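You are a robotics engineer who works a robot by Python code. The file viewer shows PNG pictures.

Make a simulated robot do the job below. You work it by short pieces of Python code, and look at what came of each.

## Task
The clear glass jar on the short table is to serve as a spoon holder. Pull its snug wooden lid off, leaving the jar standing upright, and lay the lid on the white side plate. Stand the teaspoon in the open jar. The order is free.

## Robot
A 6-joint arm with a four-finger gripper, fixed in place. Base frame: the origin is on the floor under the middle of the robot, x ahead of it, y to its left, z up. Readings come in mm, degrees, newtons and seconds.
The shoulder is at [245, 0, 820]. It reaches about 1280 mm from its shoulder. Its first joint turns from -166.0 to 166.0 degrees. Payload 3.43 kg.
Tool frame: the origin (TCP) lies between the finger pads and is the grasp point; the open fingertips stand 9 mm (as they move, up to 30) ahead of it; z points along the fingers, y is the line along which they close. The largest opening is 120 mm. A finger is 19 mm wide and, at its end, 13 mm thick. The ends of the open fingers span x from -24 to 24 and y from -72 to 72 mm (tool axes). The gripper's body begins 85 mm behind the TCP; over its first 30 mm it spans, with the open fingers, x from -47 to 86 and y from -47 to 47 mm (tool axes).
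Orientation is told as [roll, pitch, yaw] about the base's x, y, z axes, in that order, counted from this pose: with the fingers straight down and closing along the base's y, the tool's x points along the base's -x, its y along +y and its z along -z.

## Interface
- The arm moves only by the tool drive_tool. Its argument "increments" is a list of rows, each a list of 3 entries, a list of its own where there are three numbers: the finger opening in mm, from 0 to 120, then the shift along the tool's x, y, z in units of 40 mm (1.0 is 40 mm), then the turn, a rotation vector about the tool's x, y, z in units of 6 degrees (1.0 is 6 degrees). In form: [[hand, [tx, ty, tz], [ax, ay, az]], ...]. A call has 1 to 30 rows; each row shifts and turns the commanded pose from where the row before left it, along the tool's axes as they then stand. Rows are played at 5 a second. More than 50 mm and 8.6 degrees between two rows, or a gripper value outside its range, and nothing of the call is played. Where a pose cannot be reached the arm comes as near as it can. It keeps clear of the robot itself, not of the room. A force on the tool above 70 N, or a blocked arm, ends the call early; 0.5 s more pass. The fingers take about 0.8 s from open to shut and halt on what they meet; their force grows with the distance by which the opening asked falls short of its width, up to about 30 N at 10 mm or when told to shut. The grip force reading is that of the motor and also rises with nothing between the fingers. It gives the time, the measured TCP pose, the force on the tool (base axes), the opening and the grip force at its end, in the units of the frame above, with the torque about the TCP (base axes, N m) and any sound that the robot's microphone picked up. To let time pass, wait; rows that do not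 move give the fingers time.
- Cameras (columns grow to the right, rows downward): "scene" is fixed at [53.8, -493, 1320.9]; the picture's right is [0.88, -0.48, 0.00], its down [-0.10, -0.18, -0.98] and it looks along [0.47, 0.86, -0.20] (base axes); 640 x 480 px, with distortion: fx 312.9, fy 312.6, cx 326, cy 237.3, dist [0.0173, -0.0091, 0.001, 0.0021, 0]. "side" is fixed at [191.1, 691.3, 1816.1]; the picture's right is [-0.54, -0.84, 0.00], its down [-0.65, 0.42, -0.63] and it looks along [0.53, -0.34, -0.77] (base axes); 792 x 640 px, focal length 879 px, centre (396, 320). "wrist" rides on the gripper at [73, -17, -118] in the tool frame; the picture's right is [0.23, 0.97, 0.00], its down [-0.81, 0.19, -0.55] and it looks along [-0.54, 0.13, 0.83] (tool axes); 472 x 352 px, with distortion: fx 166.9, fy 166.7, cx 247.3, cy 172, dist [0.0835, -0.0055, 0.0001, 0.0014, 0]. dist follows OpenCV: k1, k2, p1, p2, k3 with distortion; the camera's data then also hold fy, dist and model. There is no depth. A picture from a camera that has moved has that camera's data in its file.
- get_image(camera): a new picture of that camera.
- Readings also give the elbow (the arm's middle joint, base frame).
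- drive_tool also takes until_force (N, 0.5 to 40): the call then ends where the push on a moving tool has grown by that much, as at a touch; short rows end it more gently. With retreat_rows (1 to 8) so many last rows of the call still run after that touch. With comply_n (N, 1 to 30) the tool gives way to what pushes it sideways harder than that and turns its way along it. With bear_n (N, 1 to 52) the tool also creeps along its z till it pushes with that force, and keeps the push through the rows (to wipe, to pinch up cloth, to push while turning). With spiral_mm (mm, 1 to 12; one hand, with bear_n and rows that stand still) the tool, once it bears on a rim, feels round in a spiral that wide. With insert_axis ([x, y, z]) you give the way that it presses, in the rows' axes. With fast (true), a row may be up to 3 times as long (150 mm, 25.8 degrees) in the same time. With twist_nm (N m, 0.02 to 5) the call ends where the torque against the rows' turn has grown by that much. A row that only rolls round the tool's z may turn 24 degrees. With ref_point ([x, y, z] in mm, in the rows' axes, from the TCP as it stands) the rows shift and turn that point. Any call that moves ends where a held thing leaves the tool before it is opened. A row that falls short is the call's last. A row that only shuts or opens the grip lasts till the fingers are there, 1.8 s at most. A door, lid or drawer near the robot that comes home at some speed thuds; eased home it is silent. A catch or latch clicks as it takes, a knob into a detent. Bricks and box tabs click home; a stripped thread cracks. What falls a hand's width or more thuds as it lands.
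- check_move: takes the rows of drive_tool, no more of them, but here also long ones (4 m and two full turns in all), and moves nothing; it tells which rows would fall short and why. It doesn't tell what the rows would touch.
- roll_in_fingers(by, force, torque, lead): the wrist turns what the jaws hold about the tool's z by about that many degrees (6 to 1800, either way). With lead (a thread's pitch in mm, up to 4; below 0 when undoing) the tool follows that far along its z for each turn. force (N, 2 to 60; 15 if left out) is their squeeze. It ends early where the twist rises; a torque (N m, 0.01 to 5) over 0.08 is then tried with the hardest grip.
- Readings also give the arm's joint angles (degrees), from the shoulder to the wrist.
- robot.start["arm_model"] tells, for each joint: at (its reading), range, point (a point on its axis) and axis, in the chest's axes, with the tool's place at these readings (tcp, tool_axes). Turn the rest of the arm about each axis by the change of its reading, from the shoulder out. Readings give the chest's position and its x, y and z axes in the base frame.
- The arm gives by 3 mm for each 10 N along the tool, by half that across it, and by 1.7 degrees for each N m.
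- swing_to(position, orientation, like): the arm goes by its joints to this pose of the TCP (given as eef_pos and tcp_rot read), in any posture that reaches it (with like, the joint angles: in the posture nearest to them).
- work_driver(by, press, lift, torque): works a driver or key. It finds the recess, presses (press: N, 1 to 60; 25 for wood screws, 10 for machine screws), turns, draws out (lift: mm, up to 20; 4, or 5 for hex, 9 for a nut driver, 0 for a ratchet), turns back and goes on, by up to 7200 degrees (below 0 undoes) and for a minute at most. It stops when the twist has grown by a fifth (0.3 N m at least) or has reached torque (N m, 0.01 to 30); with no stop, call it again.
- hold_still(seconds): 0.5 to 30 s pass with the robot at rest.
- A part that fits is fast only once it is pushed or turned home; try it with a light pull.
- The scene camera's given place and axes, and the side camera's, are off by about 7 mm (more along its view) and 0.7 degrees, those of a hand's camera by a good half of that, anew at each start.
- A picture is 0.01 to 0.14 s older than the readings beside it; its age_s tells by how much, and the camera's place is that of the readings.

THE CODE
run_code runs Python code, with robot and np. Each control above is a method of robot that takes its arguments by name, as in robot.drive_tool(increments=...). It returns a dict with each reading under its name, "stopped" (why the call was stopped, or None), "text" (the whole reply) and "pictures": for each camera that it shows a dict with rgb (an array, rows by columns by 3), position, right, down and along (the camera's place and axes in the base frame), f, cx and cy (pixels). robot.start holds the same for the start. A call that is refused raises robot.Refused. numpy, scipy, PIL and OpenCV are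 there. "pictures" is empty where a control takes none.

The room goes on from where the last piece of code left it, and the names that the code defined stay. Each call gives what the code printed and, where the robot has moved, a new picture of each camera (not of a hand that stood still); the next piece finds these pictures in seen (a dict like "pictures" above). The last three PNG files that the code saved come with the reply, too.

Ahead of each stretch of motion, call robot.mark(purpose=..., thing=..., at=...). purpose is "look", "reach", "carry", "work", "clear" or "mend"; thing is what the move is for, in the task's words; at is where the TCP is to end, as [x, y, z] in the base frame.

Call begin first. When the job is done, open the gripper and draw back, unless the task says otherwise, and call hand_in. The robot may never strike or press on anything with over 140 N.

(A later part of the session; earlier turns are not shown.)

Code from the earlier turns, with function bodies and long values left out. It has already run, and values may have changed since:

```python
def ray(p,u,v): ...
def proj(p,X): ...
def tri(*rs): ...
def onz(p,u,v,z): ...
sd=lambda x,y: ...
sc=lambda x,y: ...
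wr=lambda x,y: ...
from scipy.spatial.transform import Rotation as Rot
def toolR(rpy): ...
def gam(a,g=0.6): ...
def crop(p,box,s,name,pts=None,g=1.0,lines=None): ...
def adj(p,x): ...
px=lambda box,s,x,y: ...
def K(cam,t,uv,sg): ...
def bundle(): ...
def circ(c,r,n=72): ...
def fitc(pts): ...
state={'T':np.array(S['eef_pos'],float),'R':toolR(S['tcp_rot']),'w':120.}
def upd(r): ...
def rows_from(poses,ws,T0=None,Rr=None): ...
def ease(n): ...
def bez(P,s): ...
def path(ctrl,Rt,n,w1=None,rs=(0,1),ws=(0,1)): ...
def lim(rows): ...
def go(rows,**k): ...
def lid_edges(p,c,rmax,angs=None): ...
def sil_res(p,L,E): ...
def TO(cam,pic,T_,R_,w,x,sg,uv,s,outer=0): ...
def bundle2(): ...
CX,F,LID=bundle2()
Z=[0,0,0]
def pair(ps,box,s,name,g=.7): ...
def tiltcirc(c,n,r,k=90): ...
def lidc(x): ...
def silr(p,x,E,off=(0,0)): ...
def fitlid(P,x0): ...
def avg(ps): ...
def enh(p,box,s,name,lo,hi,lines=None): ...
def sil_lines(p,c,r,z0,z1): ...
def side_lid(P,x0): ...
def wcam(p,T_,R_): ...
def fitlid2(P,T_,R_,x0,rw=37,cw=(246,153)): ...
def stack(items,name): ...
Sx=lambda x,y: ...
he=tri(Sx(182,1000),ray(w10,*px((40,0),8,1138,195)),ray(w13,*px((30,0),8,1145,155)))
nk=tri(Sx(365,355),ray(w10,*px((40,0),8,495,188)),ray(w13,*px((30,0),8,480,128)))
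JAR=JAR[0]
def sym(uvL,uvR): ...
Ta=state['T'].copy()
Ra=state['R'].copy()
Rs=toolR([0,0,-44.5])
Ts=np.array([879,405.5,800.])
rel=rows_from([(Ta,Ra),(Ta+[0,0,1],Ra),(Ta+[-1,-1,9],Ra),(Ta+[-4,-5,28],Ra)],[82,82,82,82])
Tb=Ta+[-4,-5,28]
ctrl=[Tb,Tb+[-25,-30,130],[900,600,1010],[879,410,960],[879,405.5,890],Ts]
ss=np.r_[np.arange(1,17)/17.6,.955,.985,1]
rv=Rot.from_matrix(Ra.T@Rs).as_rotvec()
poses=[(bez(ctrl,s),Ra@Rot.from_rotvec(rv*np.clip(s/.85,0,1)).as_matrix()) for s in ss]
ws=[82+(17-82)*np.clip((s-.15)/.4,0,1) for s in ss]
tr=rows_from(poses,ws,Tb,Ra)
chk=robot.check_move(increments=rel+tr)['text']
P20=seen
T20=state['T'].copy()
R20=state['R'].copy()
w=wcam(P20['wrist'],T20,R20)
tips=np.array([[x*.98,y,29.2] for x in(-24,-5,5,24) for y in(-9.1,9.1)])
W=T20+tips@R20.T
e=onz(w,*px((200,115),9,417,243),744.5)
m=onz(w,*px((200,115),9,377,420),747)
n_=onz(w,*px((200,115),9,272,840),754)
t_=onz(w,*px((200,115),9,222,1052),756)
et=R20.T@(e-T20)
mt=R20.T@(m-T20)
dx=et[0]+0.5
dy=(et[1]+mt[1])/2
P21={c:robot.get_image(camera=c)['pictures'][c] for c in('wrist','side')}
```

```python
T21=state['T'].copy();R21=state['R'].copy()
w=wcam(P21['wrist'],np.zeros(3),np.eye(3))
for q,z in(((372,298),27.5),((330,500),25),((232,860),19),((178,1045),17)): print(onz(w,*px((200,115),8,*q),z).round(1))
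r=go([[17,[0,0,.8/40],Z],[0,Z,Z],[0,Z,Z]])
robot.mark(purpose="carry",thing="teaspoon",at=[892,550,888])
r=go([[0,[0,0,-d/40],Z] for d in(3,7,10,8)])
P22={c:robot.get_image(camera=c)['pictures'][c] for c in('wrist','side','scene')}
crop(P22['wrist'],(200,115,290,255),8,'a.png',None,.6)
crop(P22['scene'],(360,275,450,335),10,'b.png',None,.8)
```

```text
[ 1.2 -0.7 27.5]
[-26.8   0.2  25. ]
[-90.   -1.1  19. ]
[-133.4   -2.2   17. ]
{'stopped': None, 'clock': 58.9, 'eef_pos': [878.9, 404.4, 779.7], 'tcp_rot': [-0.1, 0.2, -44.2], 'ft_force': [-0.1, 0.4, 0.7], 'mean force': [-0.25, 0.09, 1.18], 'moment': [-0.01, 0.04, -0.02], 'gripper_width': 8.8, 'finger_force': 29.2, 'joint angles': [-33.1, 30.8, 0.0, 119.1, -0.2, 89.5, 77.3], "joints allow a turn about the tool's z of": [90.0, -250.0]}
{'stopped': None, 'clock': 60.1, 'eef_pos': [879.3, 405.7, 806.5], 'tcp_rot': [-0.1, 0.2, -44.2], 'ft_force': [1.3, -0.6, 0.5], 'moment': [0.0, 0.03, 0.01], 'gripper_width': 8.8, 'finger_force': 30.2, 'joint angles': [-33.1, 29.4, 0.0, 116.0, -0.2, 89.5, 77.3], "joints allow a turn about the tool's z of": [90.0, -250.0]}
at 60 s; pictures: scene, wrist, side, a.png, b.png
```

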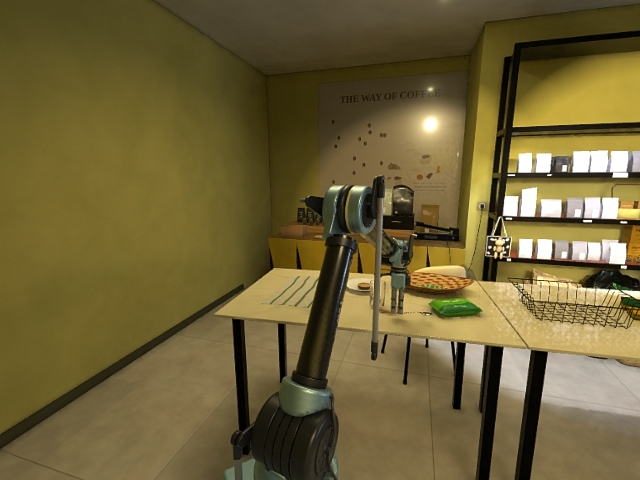

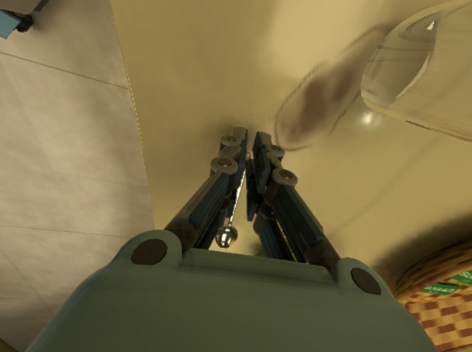

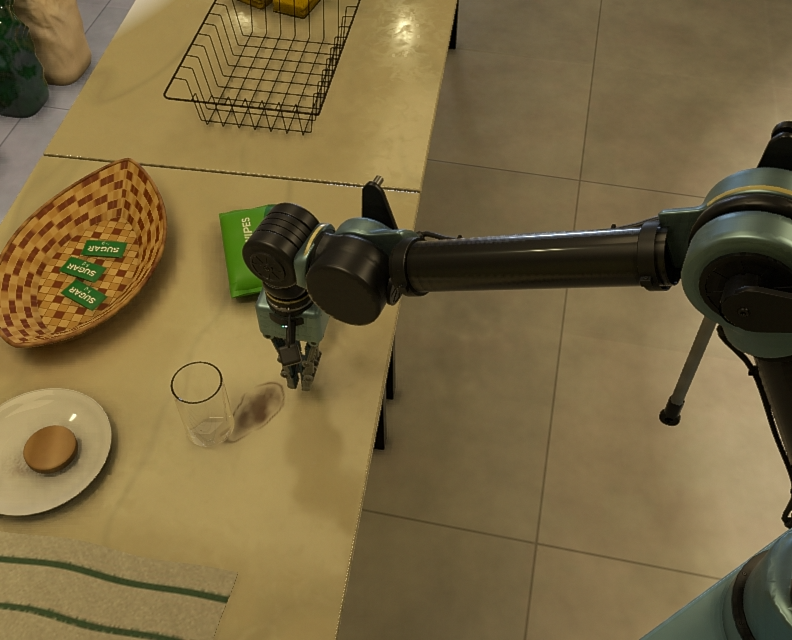

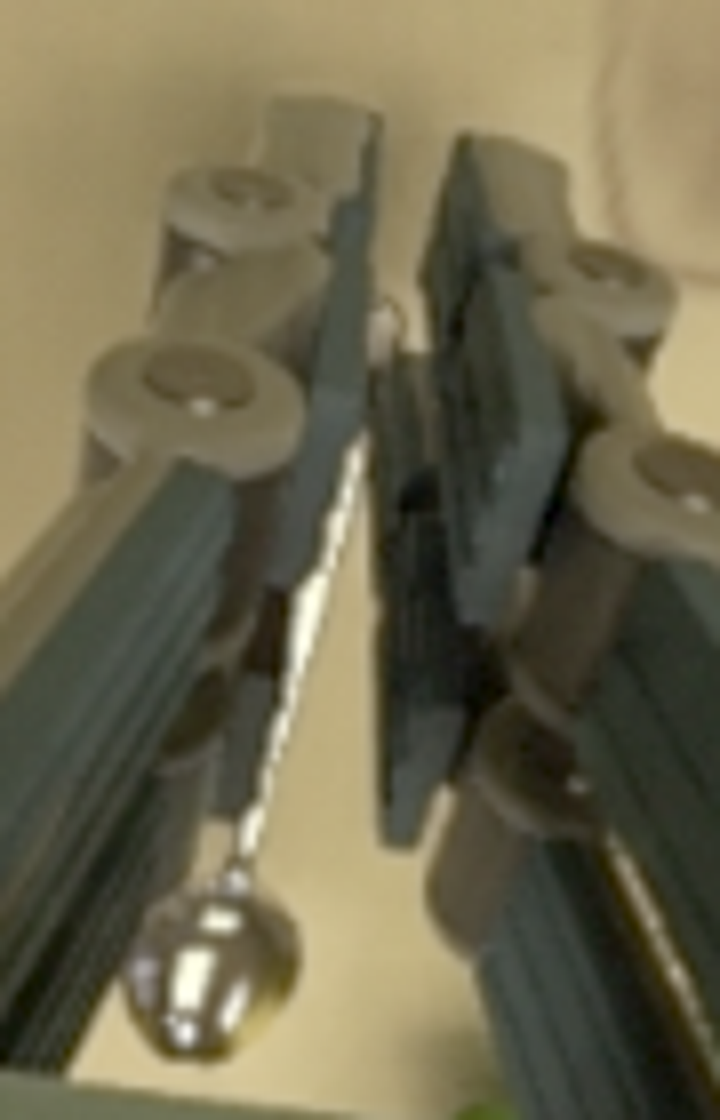

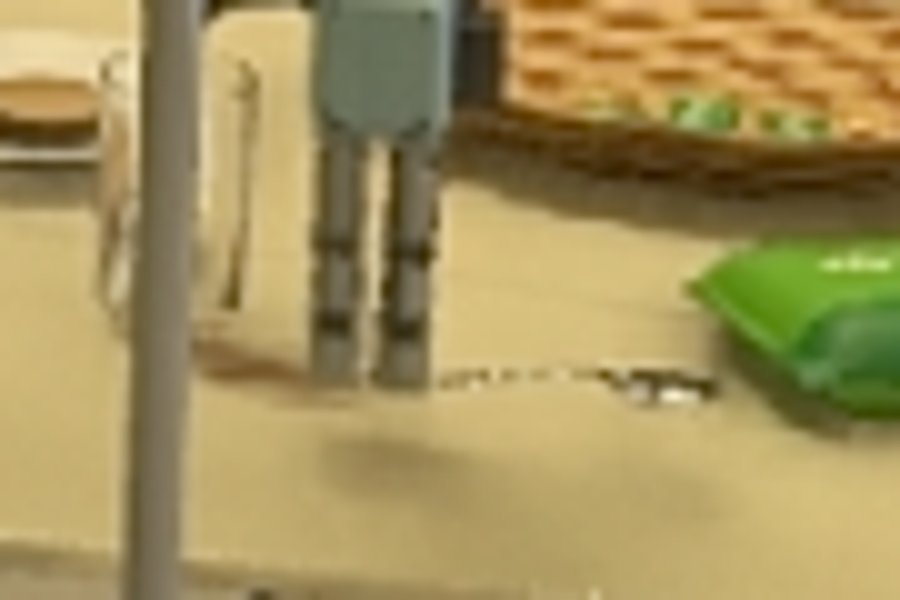

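```python
def insR(h,b):
    h,b=np.radians([h,b]); z=np.array([np.cos(h)*np.cos(b),np.sin(h)*np.cos(b),-np.sin(b)]); x=np.array([np.cos(h)*np.sin(b),np.sin(h)*np.sin(b),np.cos(b)])
    return np.stack([x,np.cross(z,x),z],1)
TIP=np.array([-135,0,13.]); SP=np.array([TIP,[-110,0,27],[-110,14,17],[-110,-14,17],[-88,0,16],[-45,0,20],[-24,17,29],[-24,-17,29],[24,0,29]])
JC=np.array([892.5,550.,0])
def plan(h,b=13,n=20):
    Ri=insR(h,b); hv=np.array([np.cos(np.radians(h)),np.sin(np.radians(h)),0])
    Ti=JC-16*hv+[0,0,880]-Ri@TIP
    Ta=state['T']
    rows=path([Ta+[0,0,110],[Ti[0]+3,Ti[1]-75,Ti[2]+45],Ti+[0,-8,25],Ti],Ri,n,rs=(.06,.88))
    return rows,Ri,Ti,hv
def play(rows):
    Tp,Rp=state['T'].copy(),state['R'].copy(); out=[]
    for w_,t,a in rows:
        Tp=Tp+Rp@np.array(t)*40; Rp=Rp@Rot.from_rotvec(np.radians(np.array(a)*6)).as_matrix(); out.append((Tp,Rp))
    return out
for h in(95,110):
    rows,Ri,Ti,hv=plan(h)
    dv=list(Ri.T@np.array([0,0,-33.])/40)
    print(h,Ti.round(),lim(rows),robot.check_move(increments=rows+[[0,dv,Z]]*4)['text'])
rows,Ri,Ti,hv=plan(105)
for Tp,Rp in play(rows):
    Q=Tp+SP@Rp.T; print(Tp.round(),Q[0].round(),'minz',Q[:,2].min().round(),'dist',np.hypot(*(Q[:,:2]-JC[:2]).T).min().round())
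```

```text
95 [ 892.  552. 1014.] (np.float64(25.232563310974378), np.float64(6.684110595561841)) every row is in reach
110 [ 892.  552. 1014.] (np.float64(25.226096722300927), np.float64(6.2858257041392935)) every row is in reach
[879. 406. 819.] [976. 312. 806.] minz 790.0 dist 131.0
[880. 407. 834.] [976. 313. 821.] minz 805.0 dist 129.0
[880. 410. 853.] [974. 315. 830.] minz 818.0 dist 125.0
[881. 414. 873.] [971. 318. 841.] minz 831.0 dist 119.0
[882. 420. 896.] [968. 325. 853.] minz 845.0 dist 111.0
[883. 428. 919.] [964. 334. 865.] minz 860.0 dist 100.0
[885. 438. 942.] [960. 346. 877.] minz 874.0 dist 88.0
[886. 450. 964.] [955. 362. 887.] minz 887.0 dist 75.0
[888. 462. 984.] [949. 380. 895.] minz 895.0 dist 61.0
[ 889.  476. 1000.] [942. 400. 901.] minz 901.0 dist 46.0
[ 890.  489. 1013.] [935. 421. 905.] minz 905.0 dist 33.0
[ 891.  502. 1022.] [928. 442. 906.] minz 906.0 dist 22.0
[ 892.  514. 1027.] [921. 463. 905.] minz 905.0 dist 15.0
[ 892.  525. 1029.] [913. 483. 902.] minz 902.0 dist 12.0
[ 892.  533. 1029.] [906. 502. 898.] minz 898.0 dist 13.0
[ 892.  540. 1027.] [900. 518. 893.] minz 893.0 dist 3.0
[ 892.  545. 1024.] [897. 528. 889.] minz 889.0 dist 4.0
[ 892.  548. 1020.] [897. 531. 886.] minz 886.0 dist 1.0
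[ 892.  550. 1017.] [897. 533. 883.] minz 883.0 dist 2.0
[ 892.  552. 1014.] [897. 535. 880.] minz 880.0 dist 3.0
at 60 s; pictures: scene, wrist, side
```

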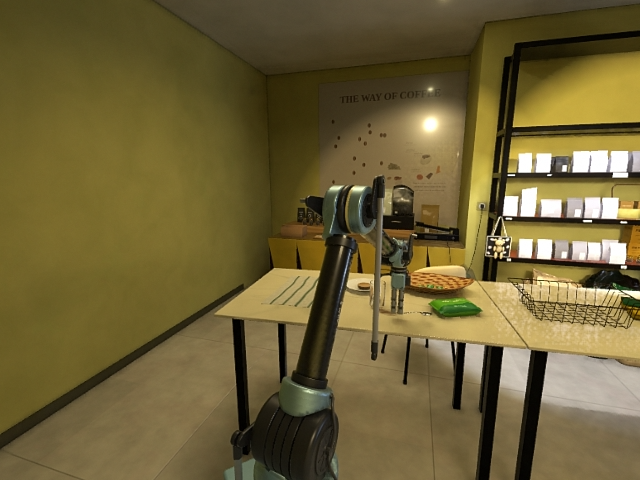

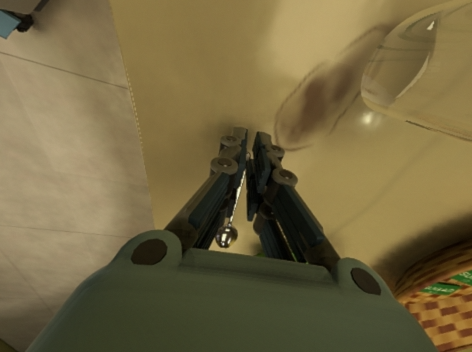

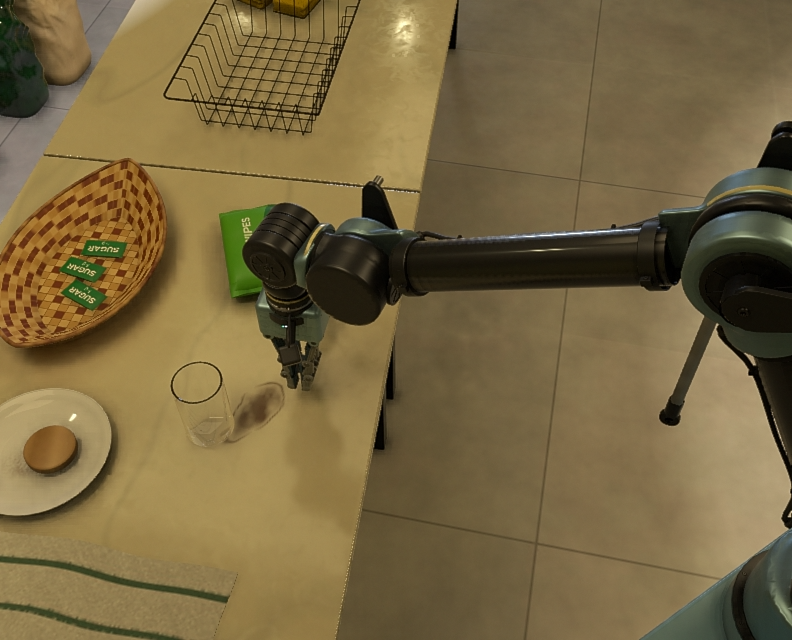

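```python
rows,Ri,Ti,hv=plan(105,7)
dv=list(Ri.T@np.array([0,0,-33.])/40)
chk=robot.check_move(increments=rows+[[0,dv,Z]]*4)['text']; print(Ti,lim(rows),chk)
if chk.startswith('every row'):
    robot.mark(purpose="carry",thing="teaspoon",at=[float(Ti[0]),float(Ti[1]),892])
    r=go(rows)
    P23={c:robot.get_image(camera=c)['pictures'][c] for c in('wrist','side','scene')}
    T23=state['T'].copy();R23=state['R'].copy()
    Q=T23+SP@R23.T; Ls=[circ([892.5,550,859],32.4)]
    crop(adj(P23['side'],CX['side']),(130,270,270,460),6,'a.png',Q,.7,lines=Ls)
    crop(wcam(P23['wrist'],T23,R23),(170,120,300,280),6,'b.png',Q,.6,lines=Ls)
    crop(adj(P23['scene'],CX['scene']),(350,230,430,320),10,'c.png',Q,.8)
```

```text
[ 895.72248828  537.97351002 1015.57803194] (np.float64(24.844331863536283), np.float64(6.832296551501141)) every row is in reach
{'stopped': None, 'clock': 64.4, 'eef_pos': [894.9, 536.8, 1016.0], 'tcp_rot': [2.5, 83.0, -72.4], 'ft_force': [-0.3, 0.7, -0.9], 'moment': [-0.01, 0.0, -0.02], 'gripper_width': 8.8, 'finger_force': 29.7, 'joint angles': [-23.5, 31.6, 0.0, 115.0, 82.8, 81.4, 90.0], "joints allow a turn about the tool's z of": [80.0, -260.0]}
at 64 s; pictures: scene, wrist, side, a.png, b.png, c.png
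```

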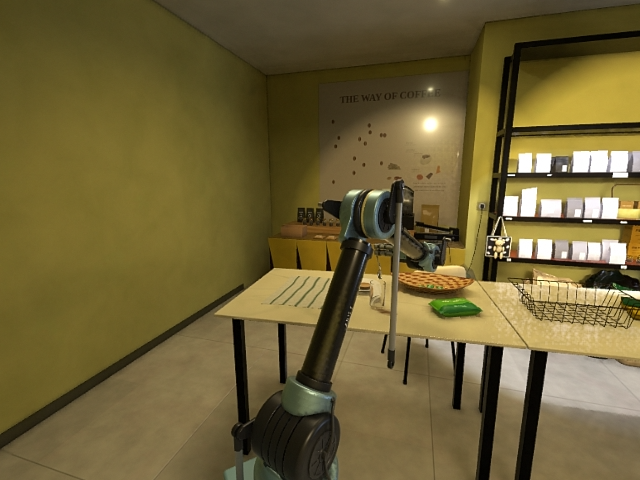

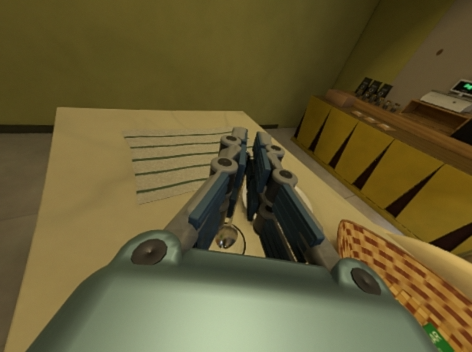

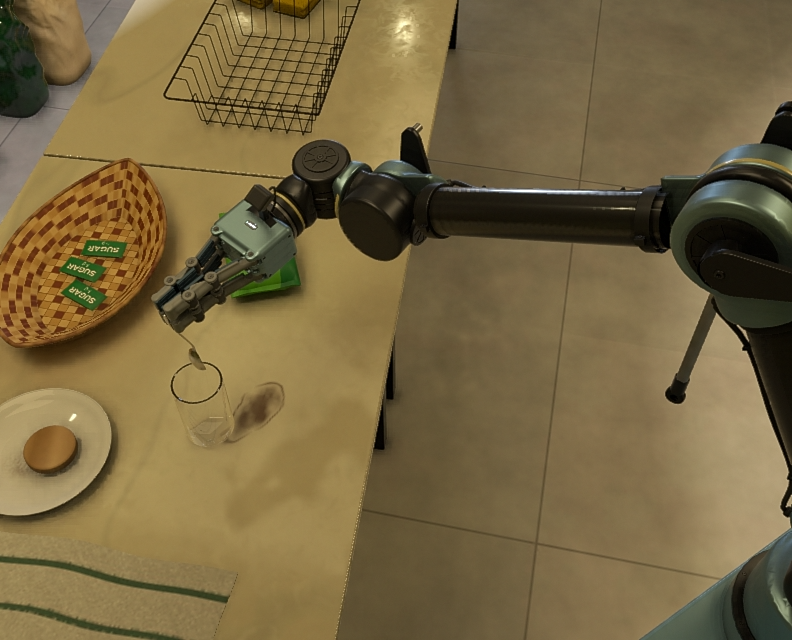

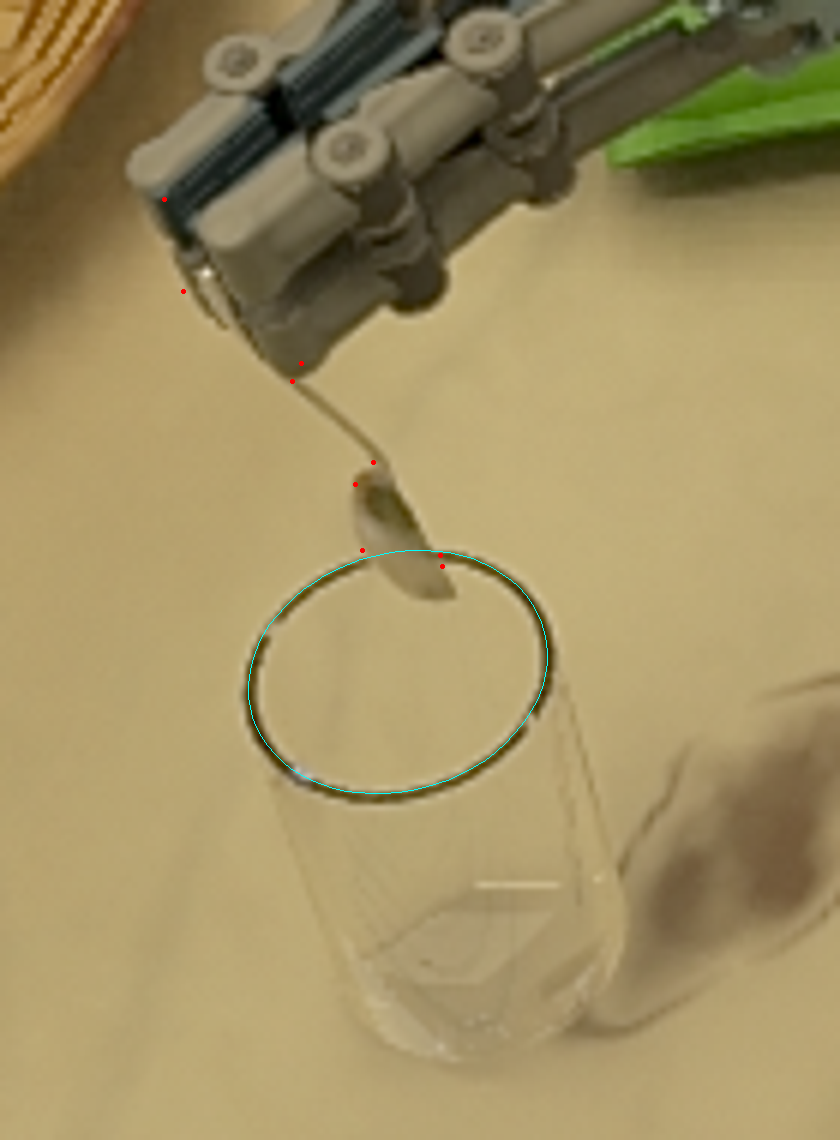

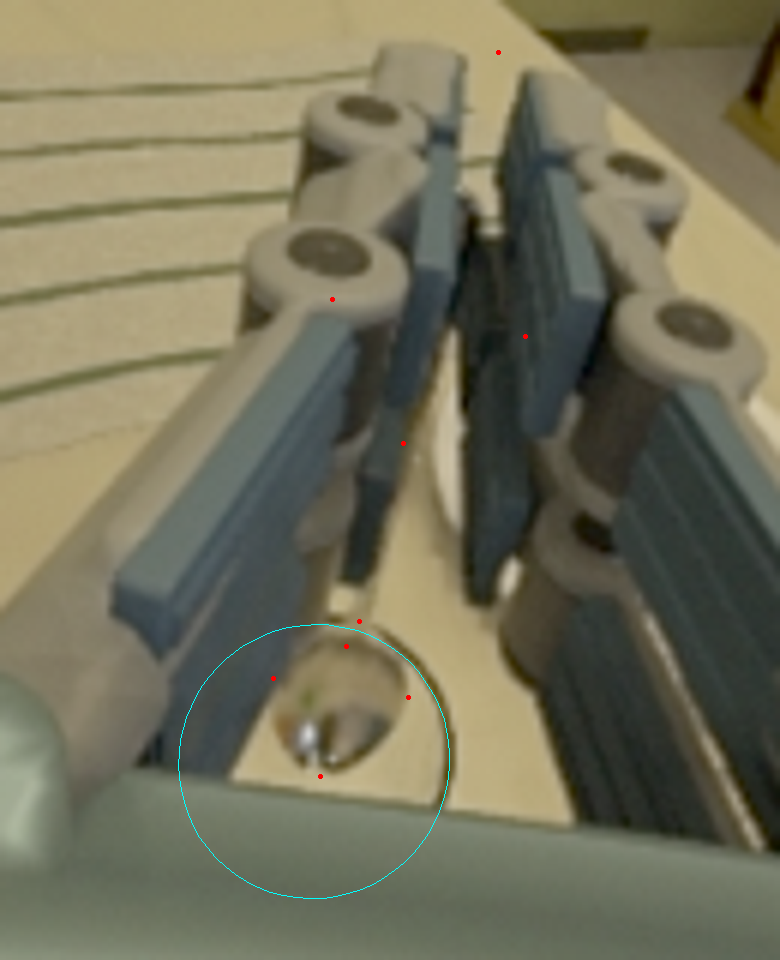

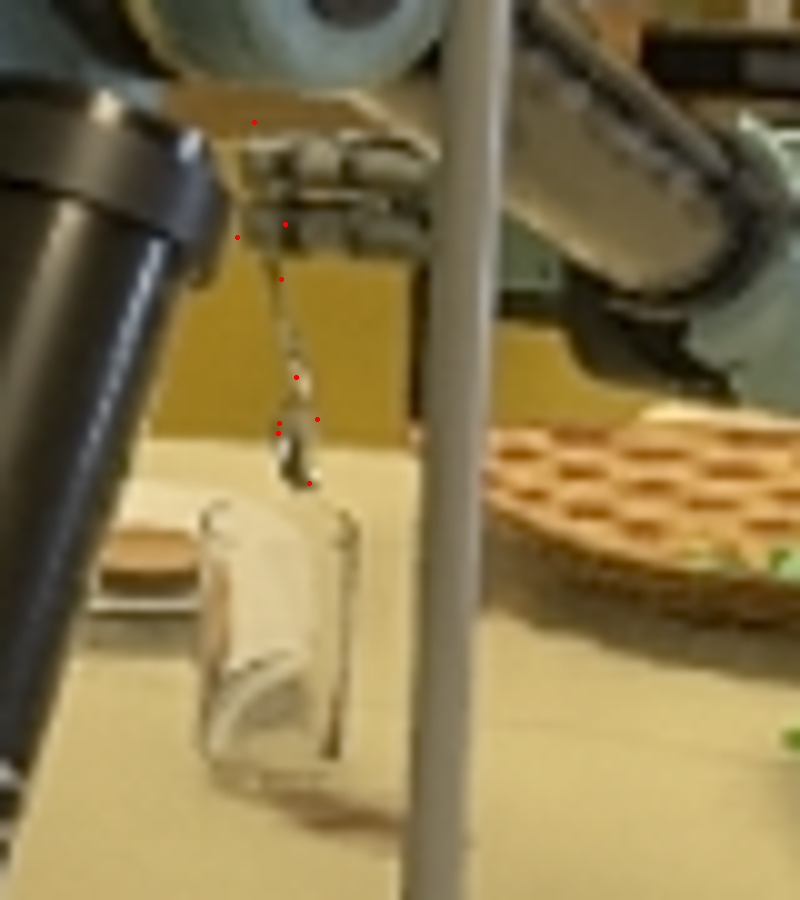

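```python
s23=adj(P23['side'],CX['side']);w23=wcam(P23['wrist'],T23,R23);c23=adj(P23['scene'],CX['scene'])
tp=tri(ray(s23,*px((130,270),6,455,597)),ray(w23,*px((170,120),6,322,770)),ray(c23,*px((350,230),10,305,490)))
print(tp,R23.T@(tp[0]-T23),'pred',T23+R23@TIP)
d=tp[0]-JC; print('along',d@hv,'across',d@np.cross([0,0,1],hv))
off=np.r_[(JC-15*hv-tp[0])[:2],0]*.6; print(off)
if np.linalg.norm(off)<8:
    poses=[(T23+off*min(1,(i+1)/2)+[0,0,-z],R23) for i,z in enumerate([6,18,35,54,73,89,101,108])]
    r=go(rows_from(poses,[0]*8))
    P24={c:robot.get_image(camera=c)['pictures'][c] for c in('wrist','side','scene')}
    crop(P24['side'],(140,310,270,460),7,'a.png',None,.7)
    crop(P24['scene'],(350,250,430,320),12,'c.png',None,.8)
```

```text
(array([894.5, 535.1, 876.2]), [np.float64(3.3), np.float64(2.4), np.float64(1.3)]) [-138.94069218   -1.57269233   15.495183  ] pred [896.51741186 533.5766306  880.42347597]
along -14.909932901912137 across 1.9245521194494182
[1.12937141 0.24666756 0.        ]
{'stopped': None, 'clock': 66.3, 'eef_pos': [894.8, 537.8, 906.9], 'tcp_rot': [2.7, 83.1, -72.4], 'ft_force': [0.0, 0.4, -0.2], 'moment': [0.02, 0.01, -0.03], 'gripper_width': 8.8, 'finger_force': 29.7, 'joint angles': [-23.5, 38.1, 0.0, 126.5, 82.8, 81.4, 90.0], "joints allow a turn about the tool's z of": [80.0, -260.0]}
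at 66 s; pictures: scene, wrist, side, a.png, c.png
```

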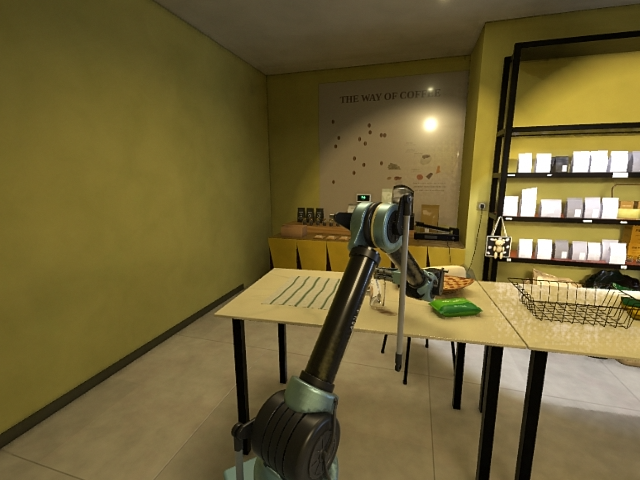

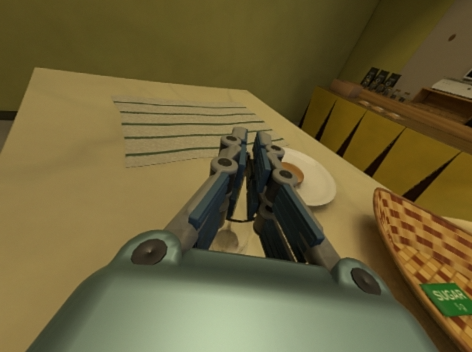

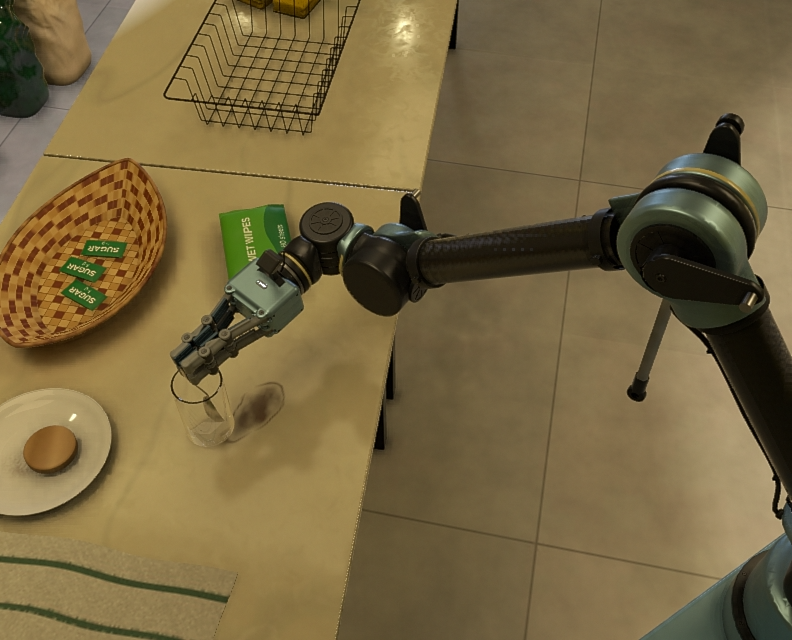

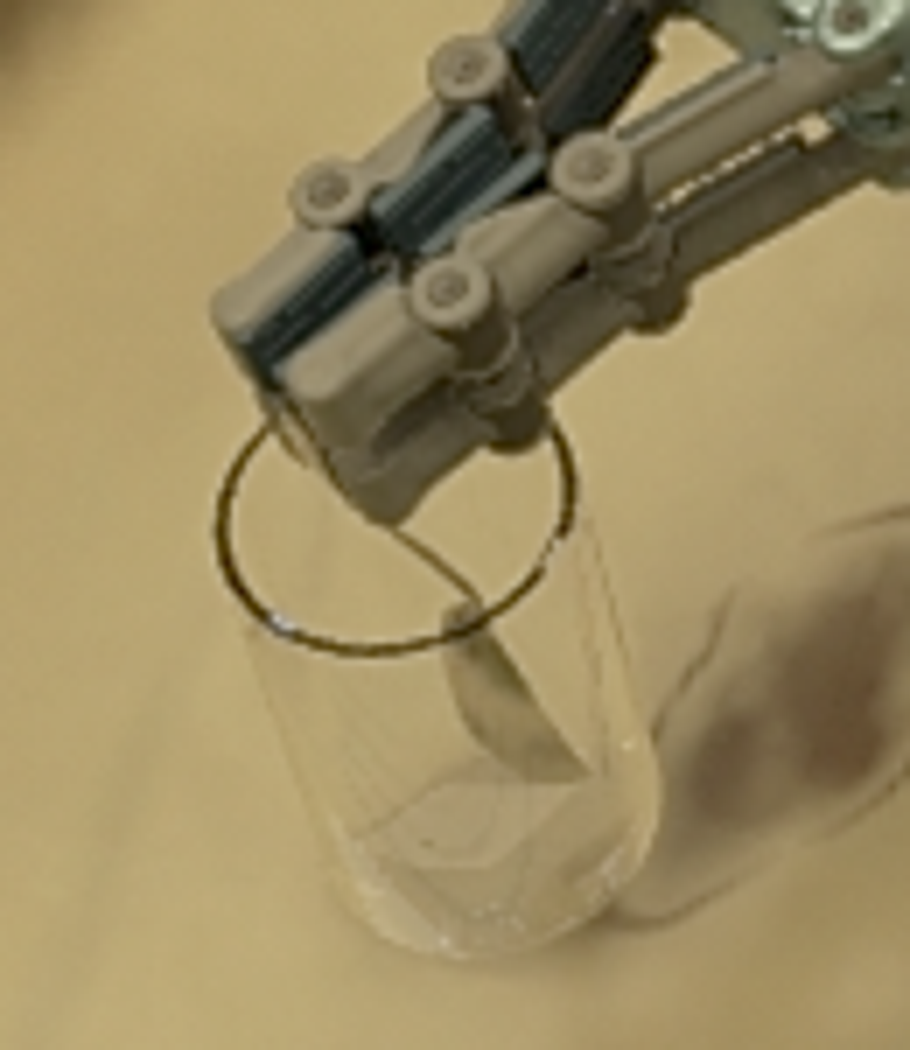

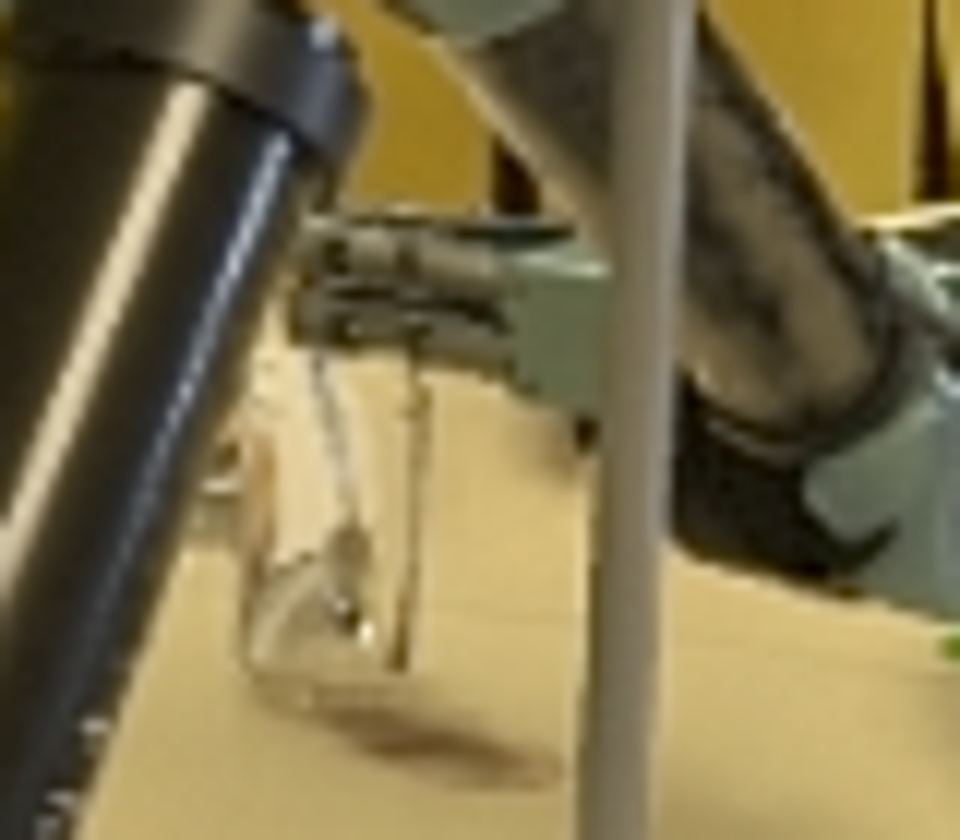

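```python
dv=list(state['R'].T@np.array([0,0,-2.])/40)
r=go([[0,dv,Z]]*9,until_force=2.5)
r=upd(robot.hold_still(seconds=.5))
P25={c:robot.get_image(camera=c)['pictures'][c] for c in('wrist','side','scene')}
crop(P25['side'],(140,310,270,460),7,'a.png',None,.7)
crop(P25['scene'],(350,250,430,320),12,'c.png',None,.8)
```

```text
{'stopped': "stopped in row 9: the force on the tool changed by as much as was asked; the commanded pose now lies on the row's line, as far along as the tool got", 'clock': 68.7, 'eef_pos': [896.3, 535.4, 891.3], 'tcp_rot': [2.9, 83.1, -72.2], 'ft_force': [0.6, -0.6, 1.0], 'moment': [0.03, -0.05, 0.0], 'gripper_width': 8.8, 'finger_force': 30.3, 'joint angles': [-23.4, 39.3, 0.0, 128.0, 82.8, 81.5, 90.0], "joints allow a turn about the tool's z of": [80.0, -260.0], 'stopped in row 9': "the force on the tool changed by as much as was asked; the commanded pose now lies on the row's line, as far along as the tool got"}
{'stopped': None, 'clock': 69.2, 'eef_pos': [896.3, 535.4, 891.3], 'tcp_rot': [3.0, 83.0, -72.0], 'ft_force': [0.4, -0.3, 1.2], 'mean force': [-0.26, 0.37, 1.15], 'moment': [0.01, -0.03, 0.03], 'gripper_width': 8.8, 'finger_force': 30.2, 'joint angles': [-23.4, 39.2, 0.0, 128.0, 82.8, 81.5, 90.0]}
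at 69 s; pictures: scene, wrist, side, a.png, c.png
```

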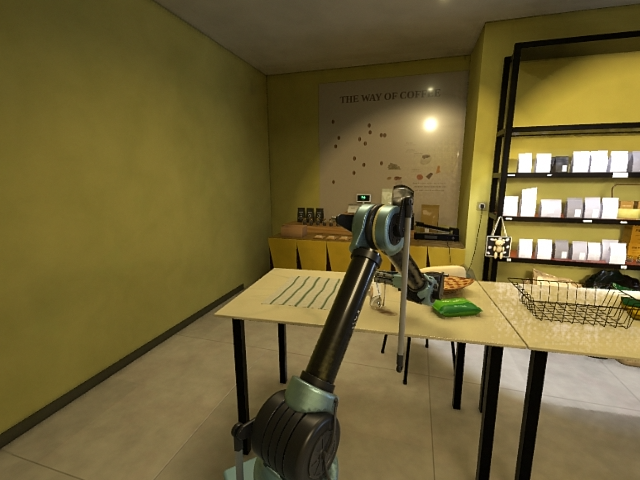

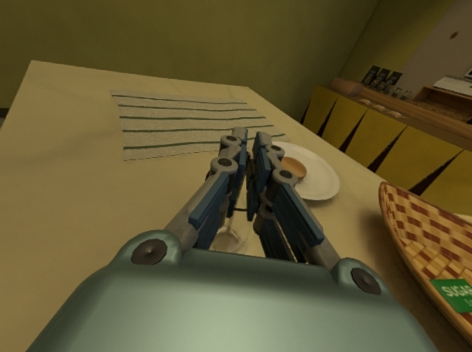

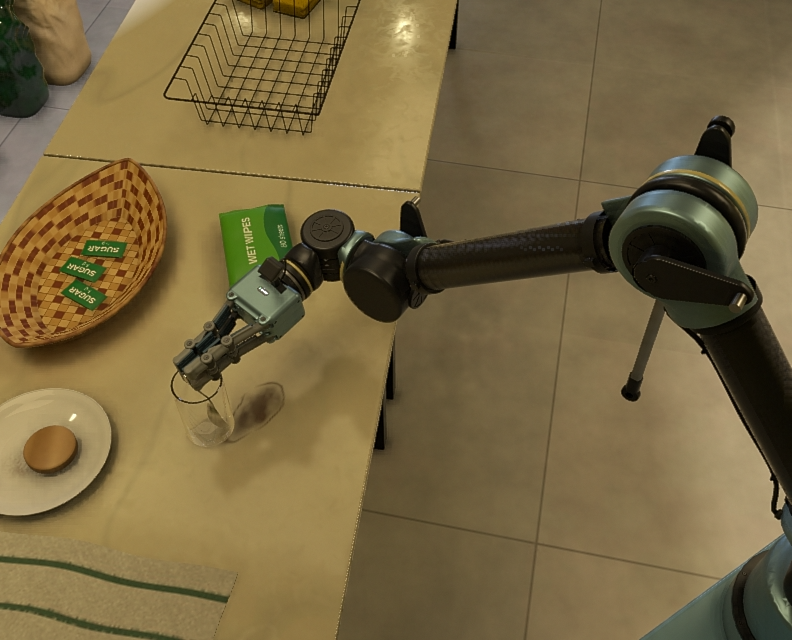

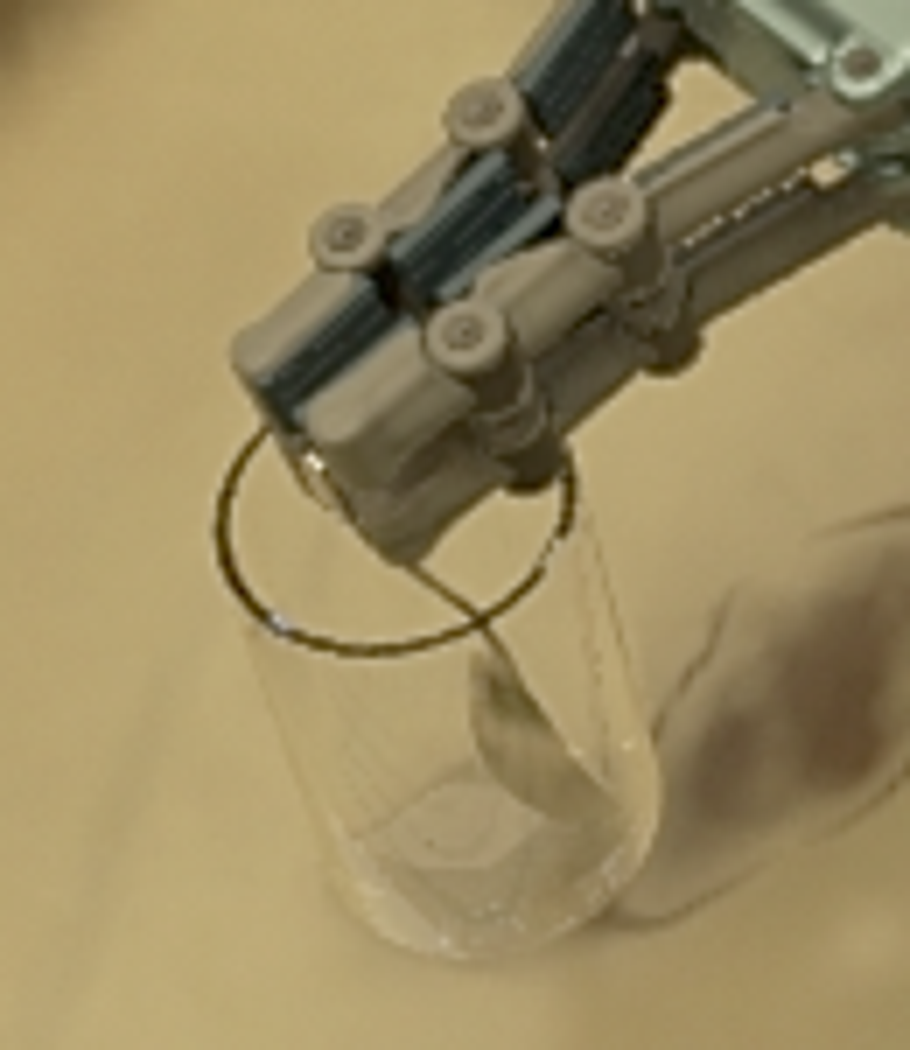

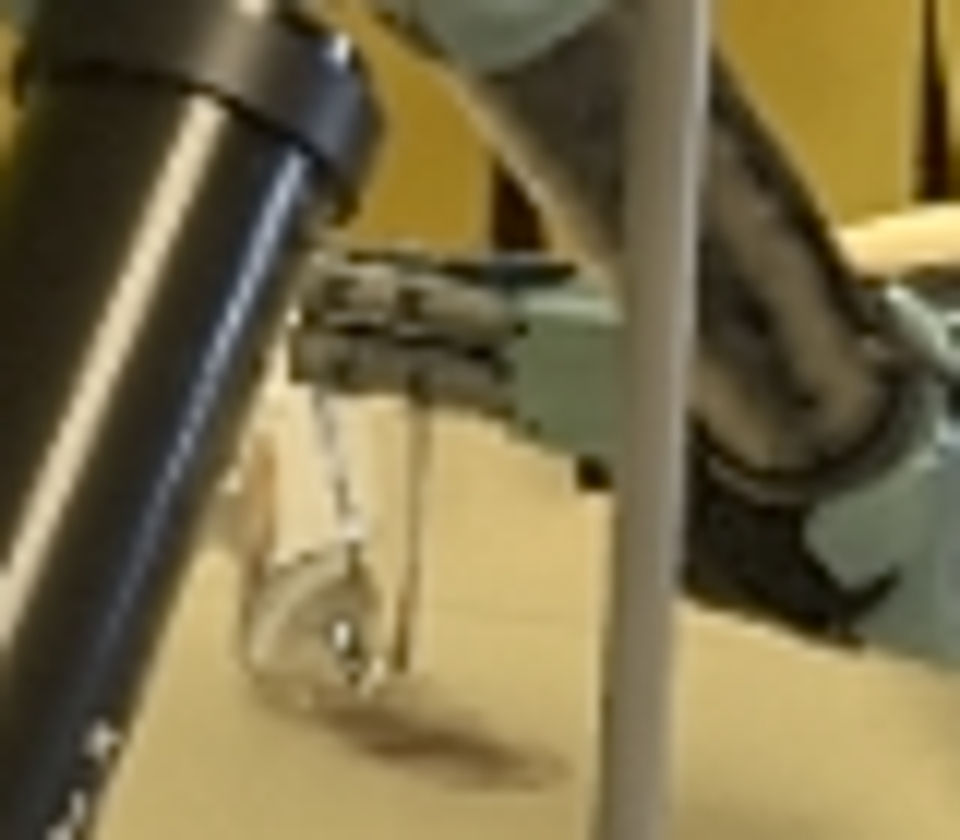

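```python
Ta=state['T'].copy();Ra=state['R'].copy();U=np.array([0,0,1.])
seq=[(0,0,16),(0,1,22),(0,3,24),(4,8,26),(14,18,28),(30,33,36),(50,52,55),(70,73,80),(86,91,100),(96,104,110),(100,110,110)]
poses=[(Ta-hv*b+U*u,Ra) for b,u,_ in seq]
rows=rows_from(poses,[q[2] for q in seq])
chk=robot.check_move(increments=rows)['text']; print(chk)
if chk.startswith('every row'):
    robot.mark(purpose="clear",thing="teaspoon",at=[float(v) for v in poses[-1][0]])
    r=go(rows)
    r=upd(robot.hold_still(seconds=1))
    P26={c:robot.get_image(camera=c)['pictures'][c] for c in('wrist','side','scene')}
    crop(P26['side'],(0,330,270,530),5,'a.png',None,.8)
    crop(P26['wrist'],(140,120,360,280),5,'b.png',None,.7)
    crop(P26['scene'],(335,255,425,320),12,'c.png',None,.8)
```

```text
every row is in reach
{'stopped': None, 'clock': 72.1, 'eef_pos': [921.4, 439.3, 1001.9], 'tcp_rot': [3.0, 82.9, -72.3], 'ft_force': [0.7, -0.2, -0.6], 'moment': [-0.01, -0.02, -0.01], 'gripper_width': 109.9, 'finger_force': 0.2, 'joint angles': [-15.9, 31.5, 0.0, 117.0, 82.8, 88.9, 89.0], "joints allow a turn about the tool's z of": [80.0, -260.0]}
{'stopped': None, 'clock': 73.1, 'eef_pos': [921.5, 439.6, 1001.6], 'tcp_rot': [3.0, 83.0, -72.3], 'ft_force': [0.8, 0.4, 0.0], 'mean force': [0.23, -0.12, 0.0], 'moment': [0.0, 0.03, 0.0], 'gripper_width': 109.9, 'finger_force': 0.1, 'joint angles': [-15.9, 31.5, 0.0, 117.1, 82.9, 88.9, 89.0]}
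at 73 s; pictures: scene, wrist, side, a.png, b.png, c.png
```

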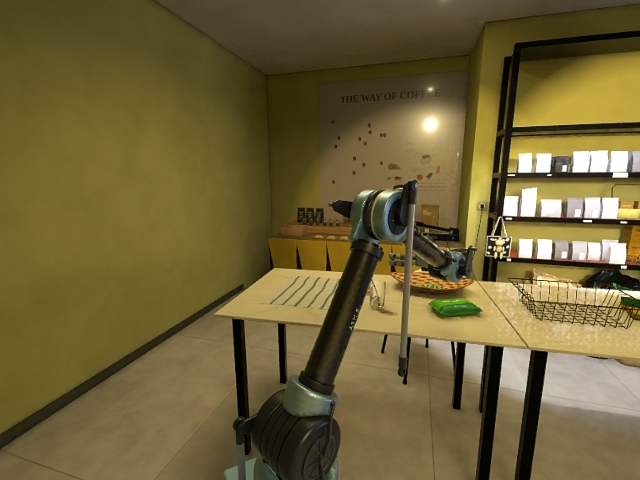

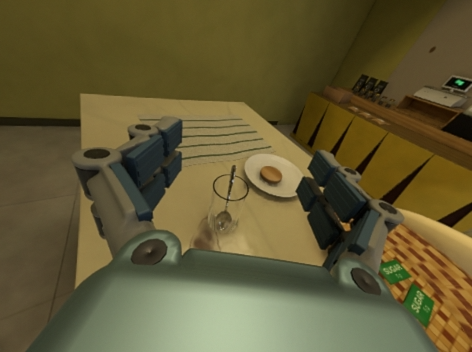

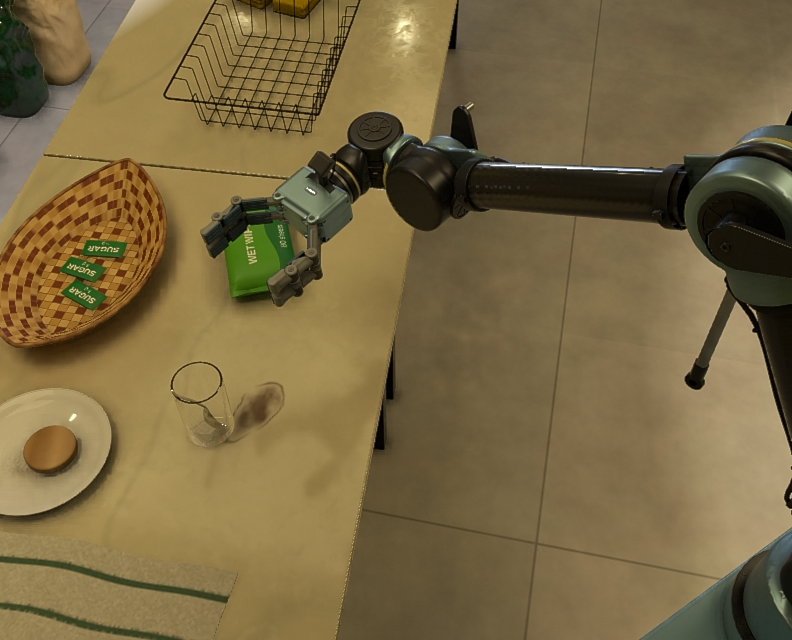

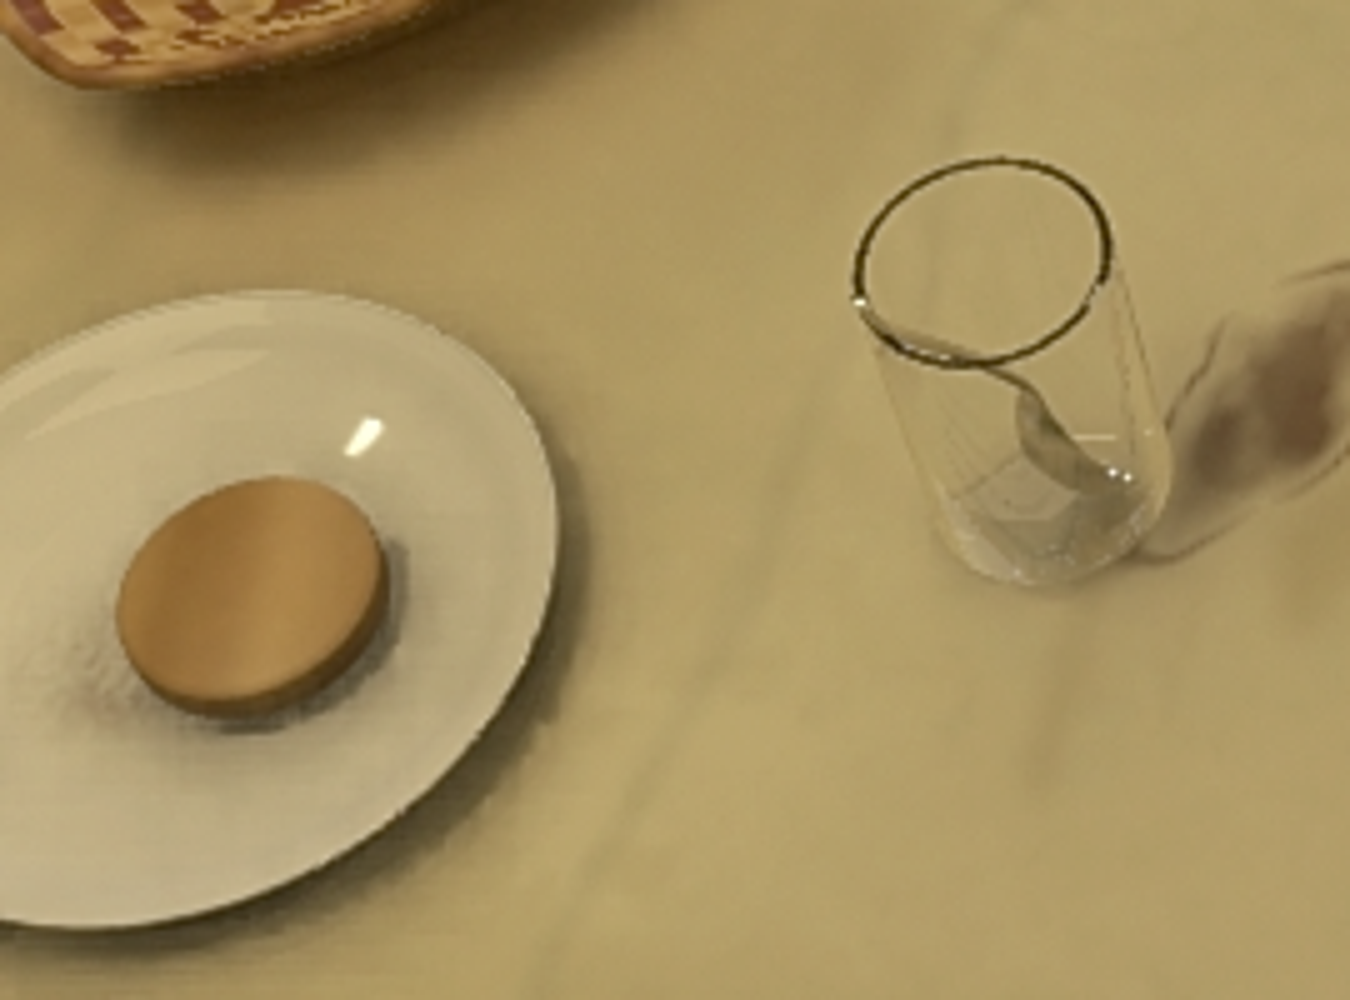

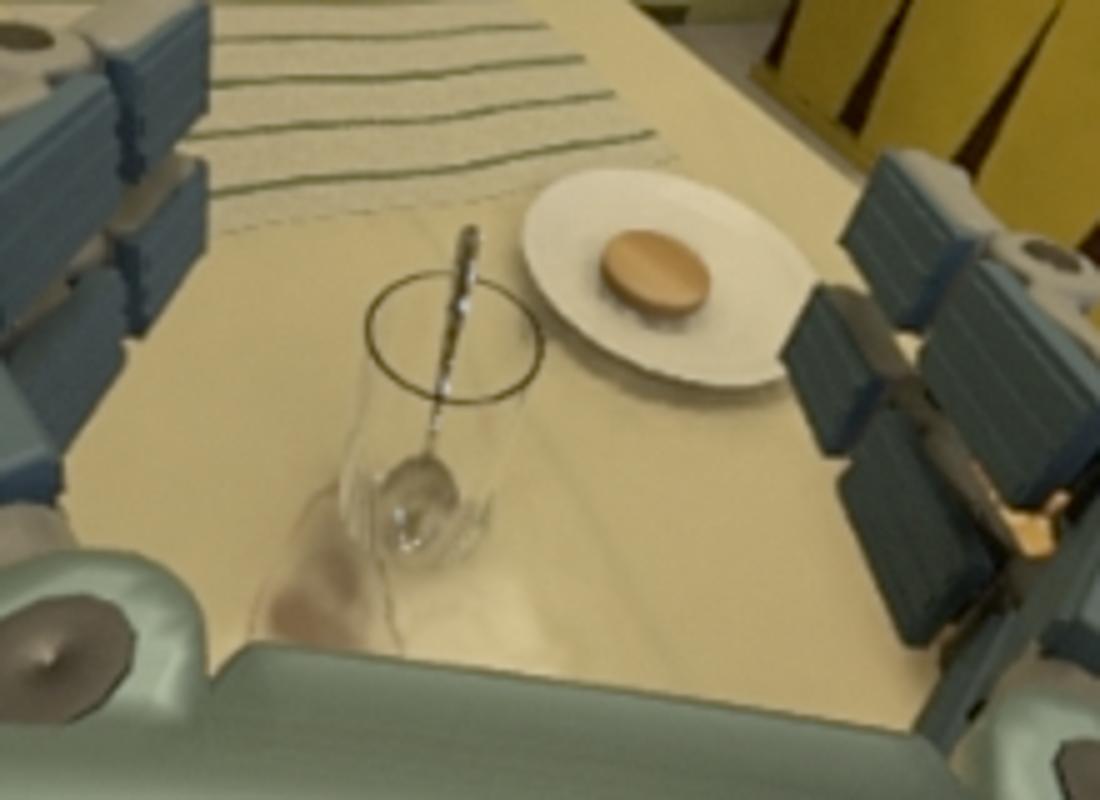

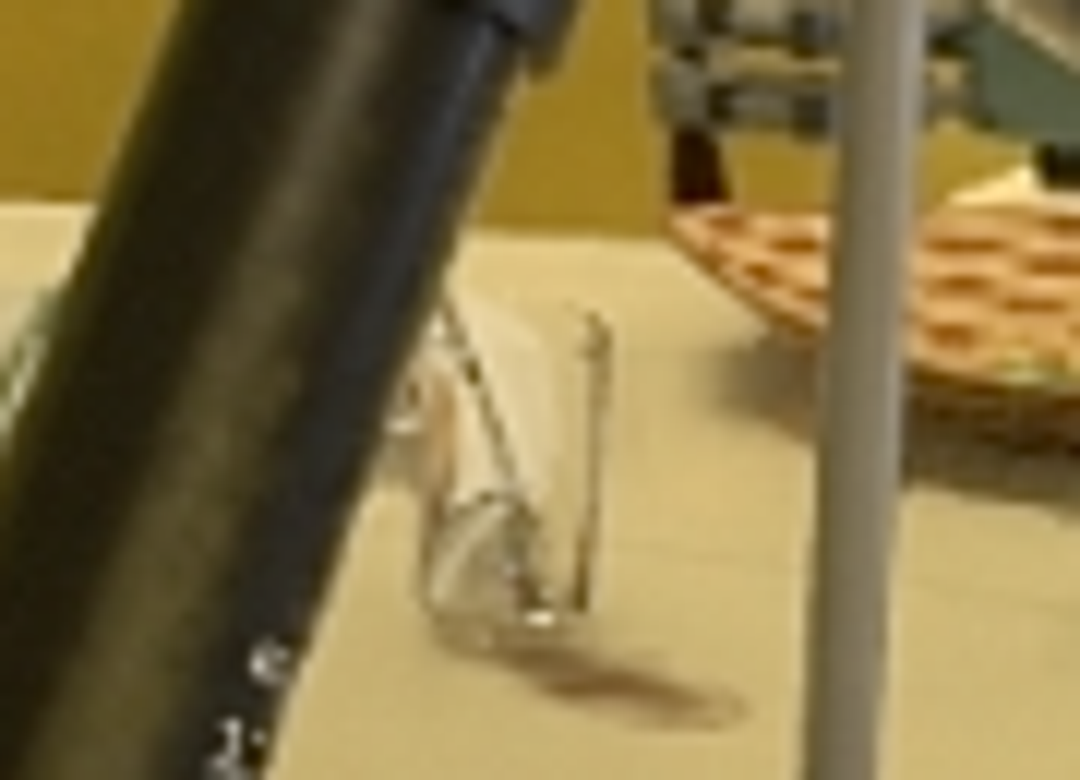

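Request:
hand_in()

```text
Handed in.
```

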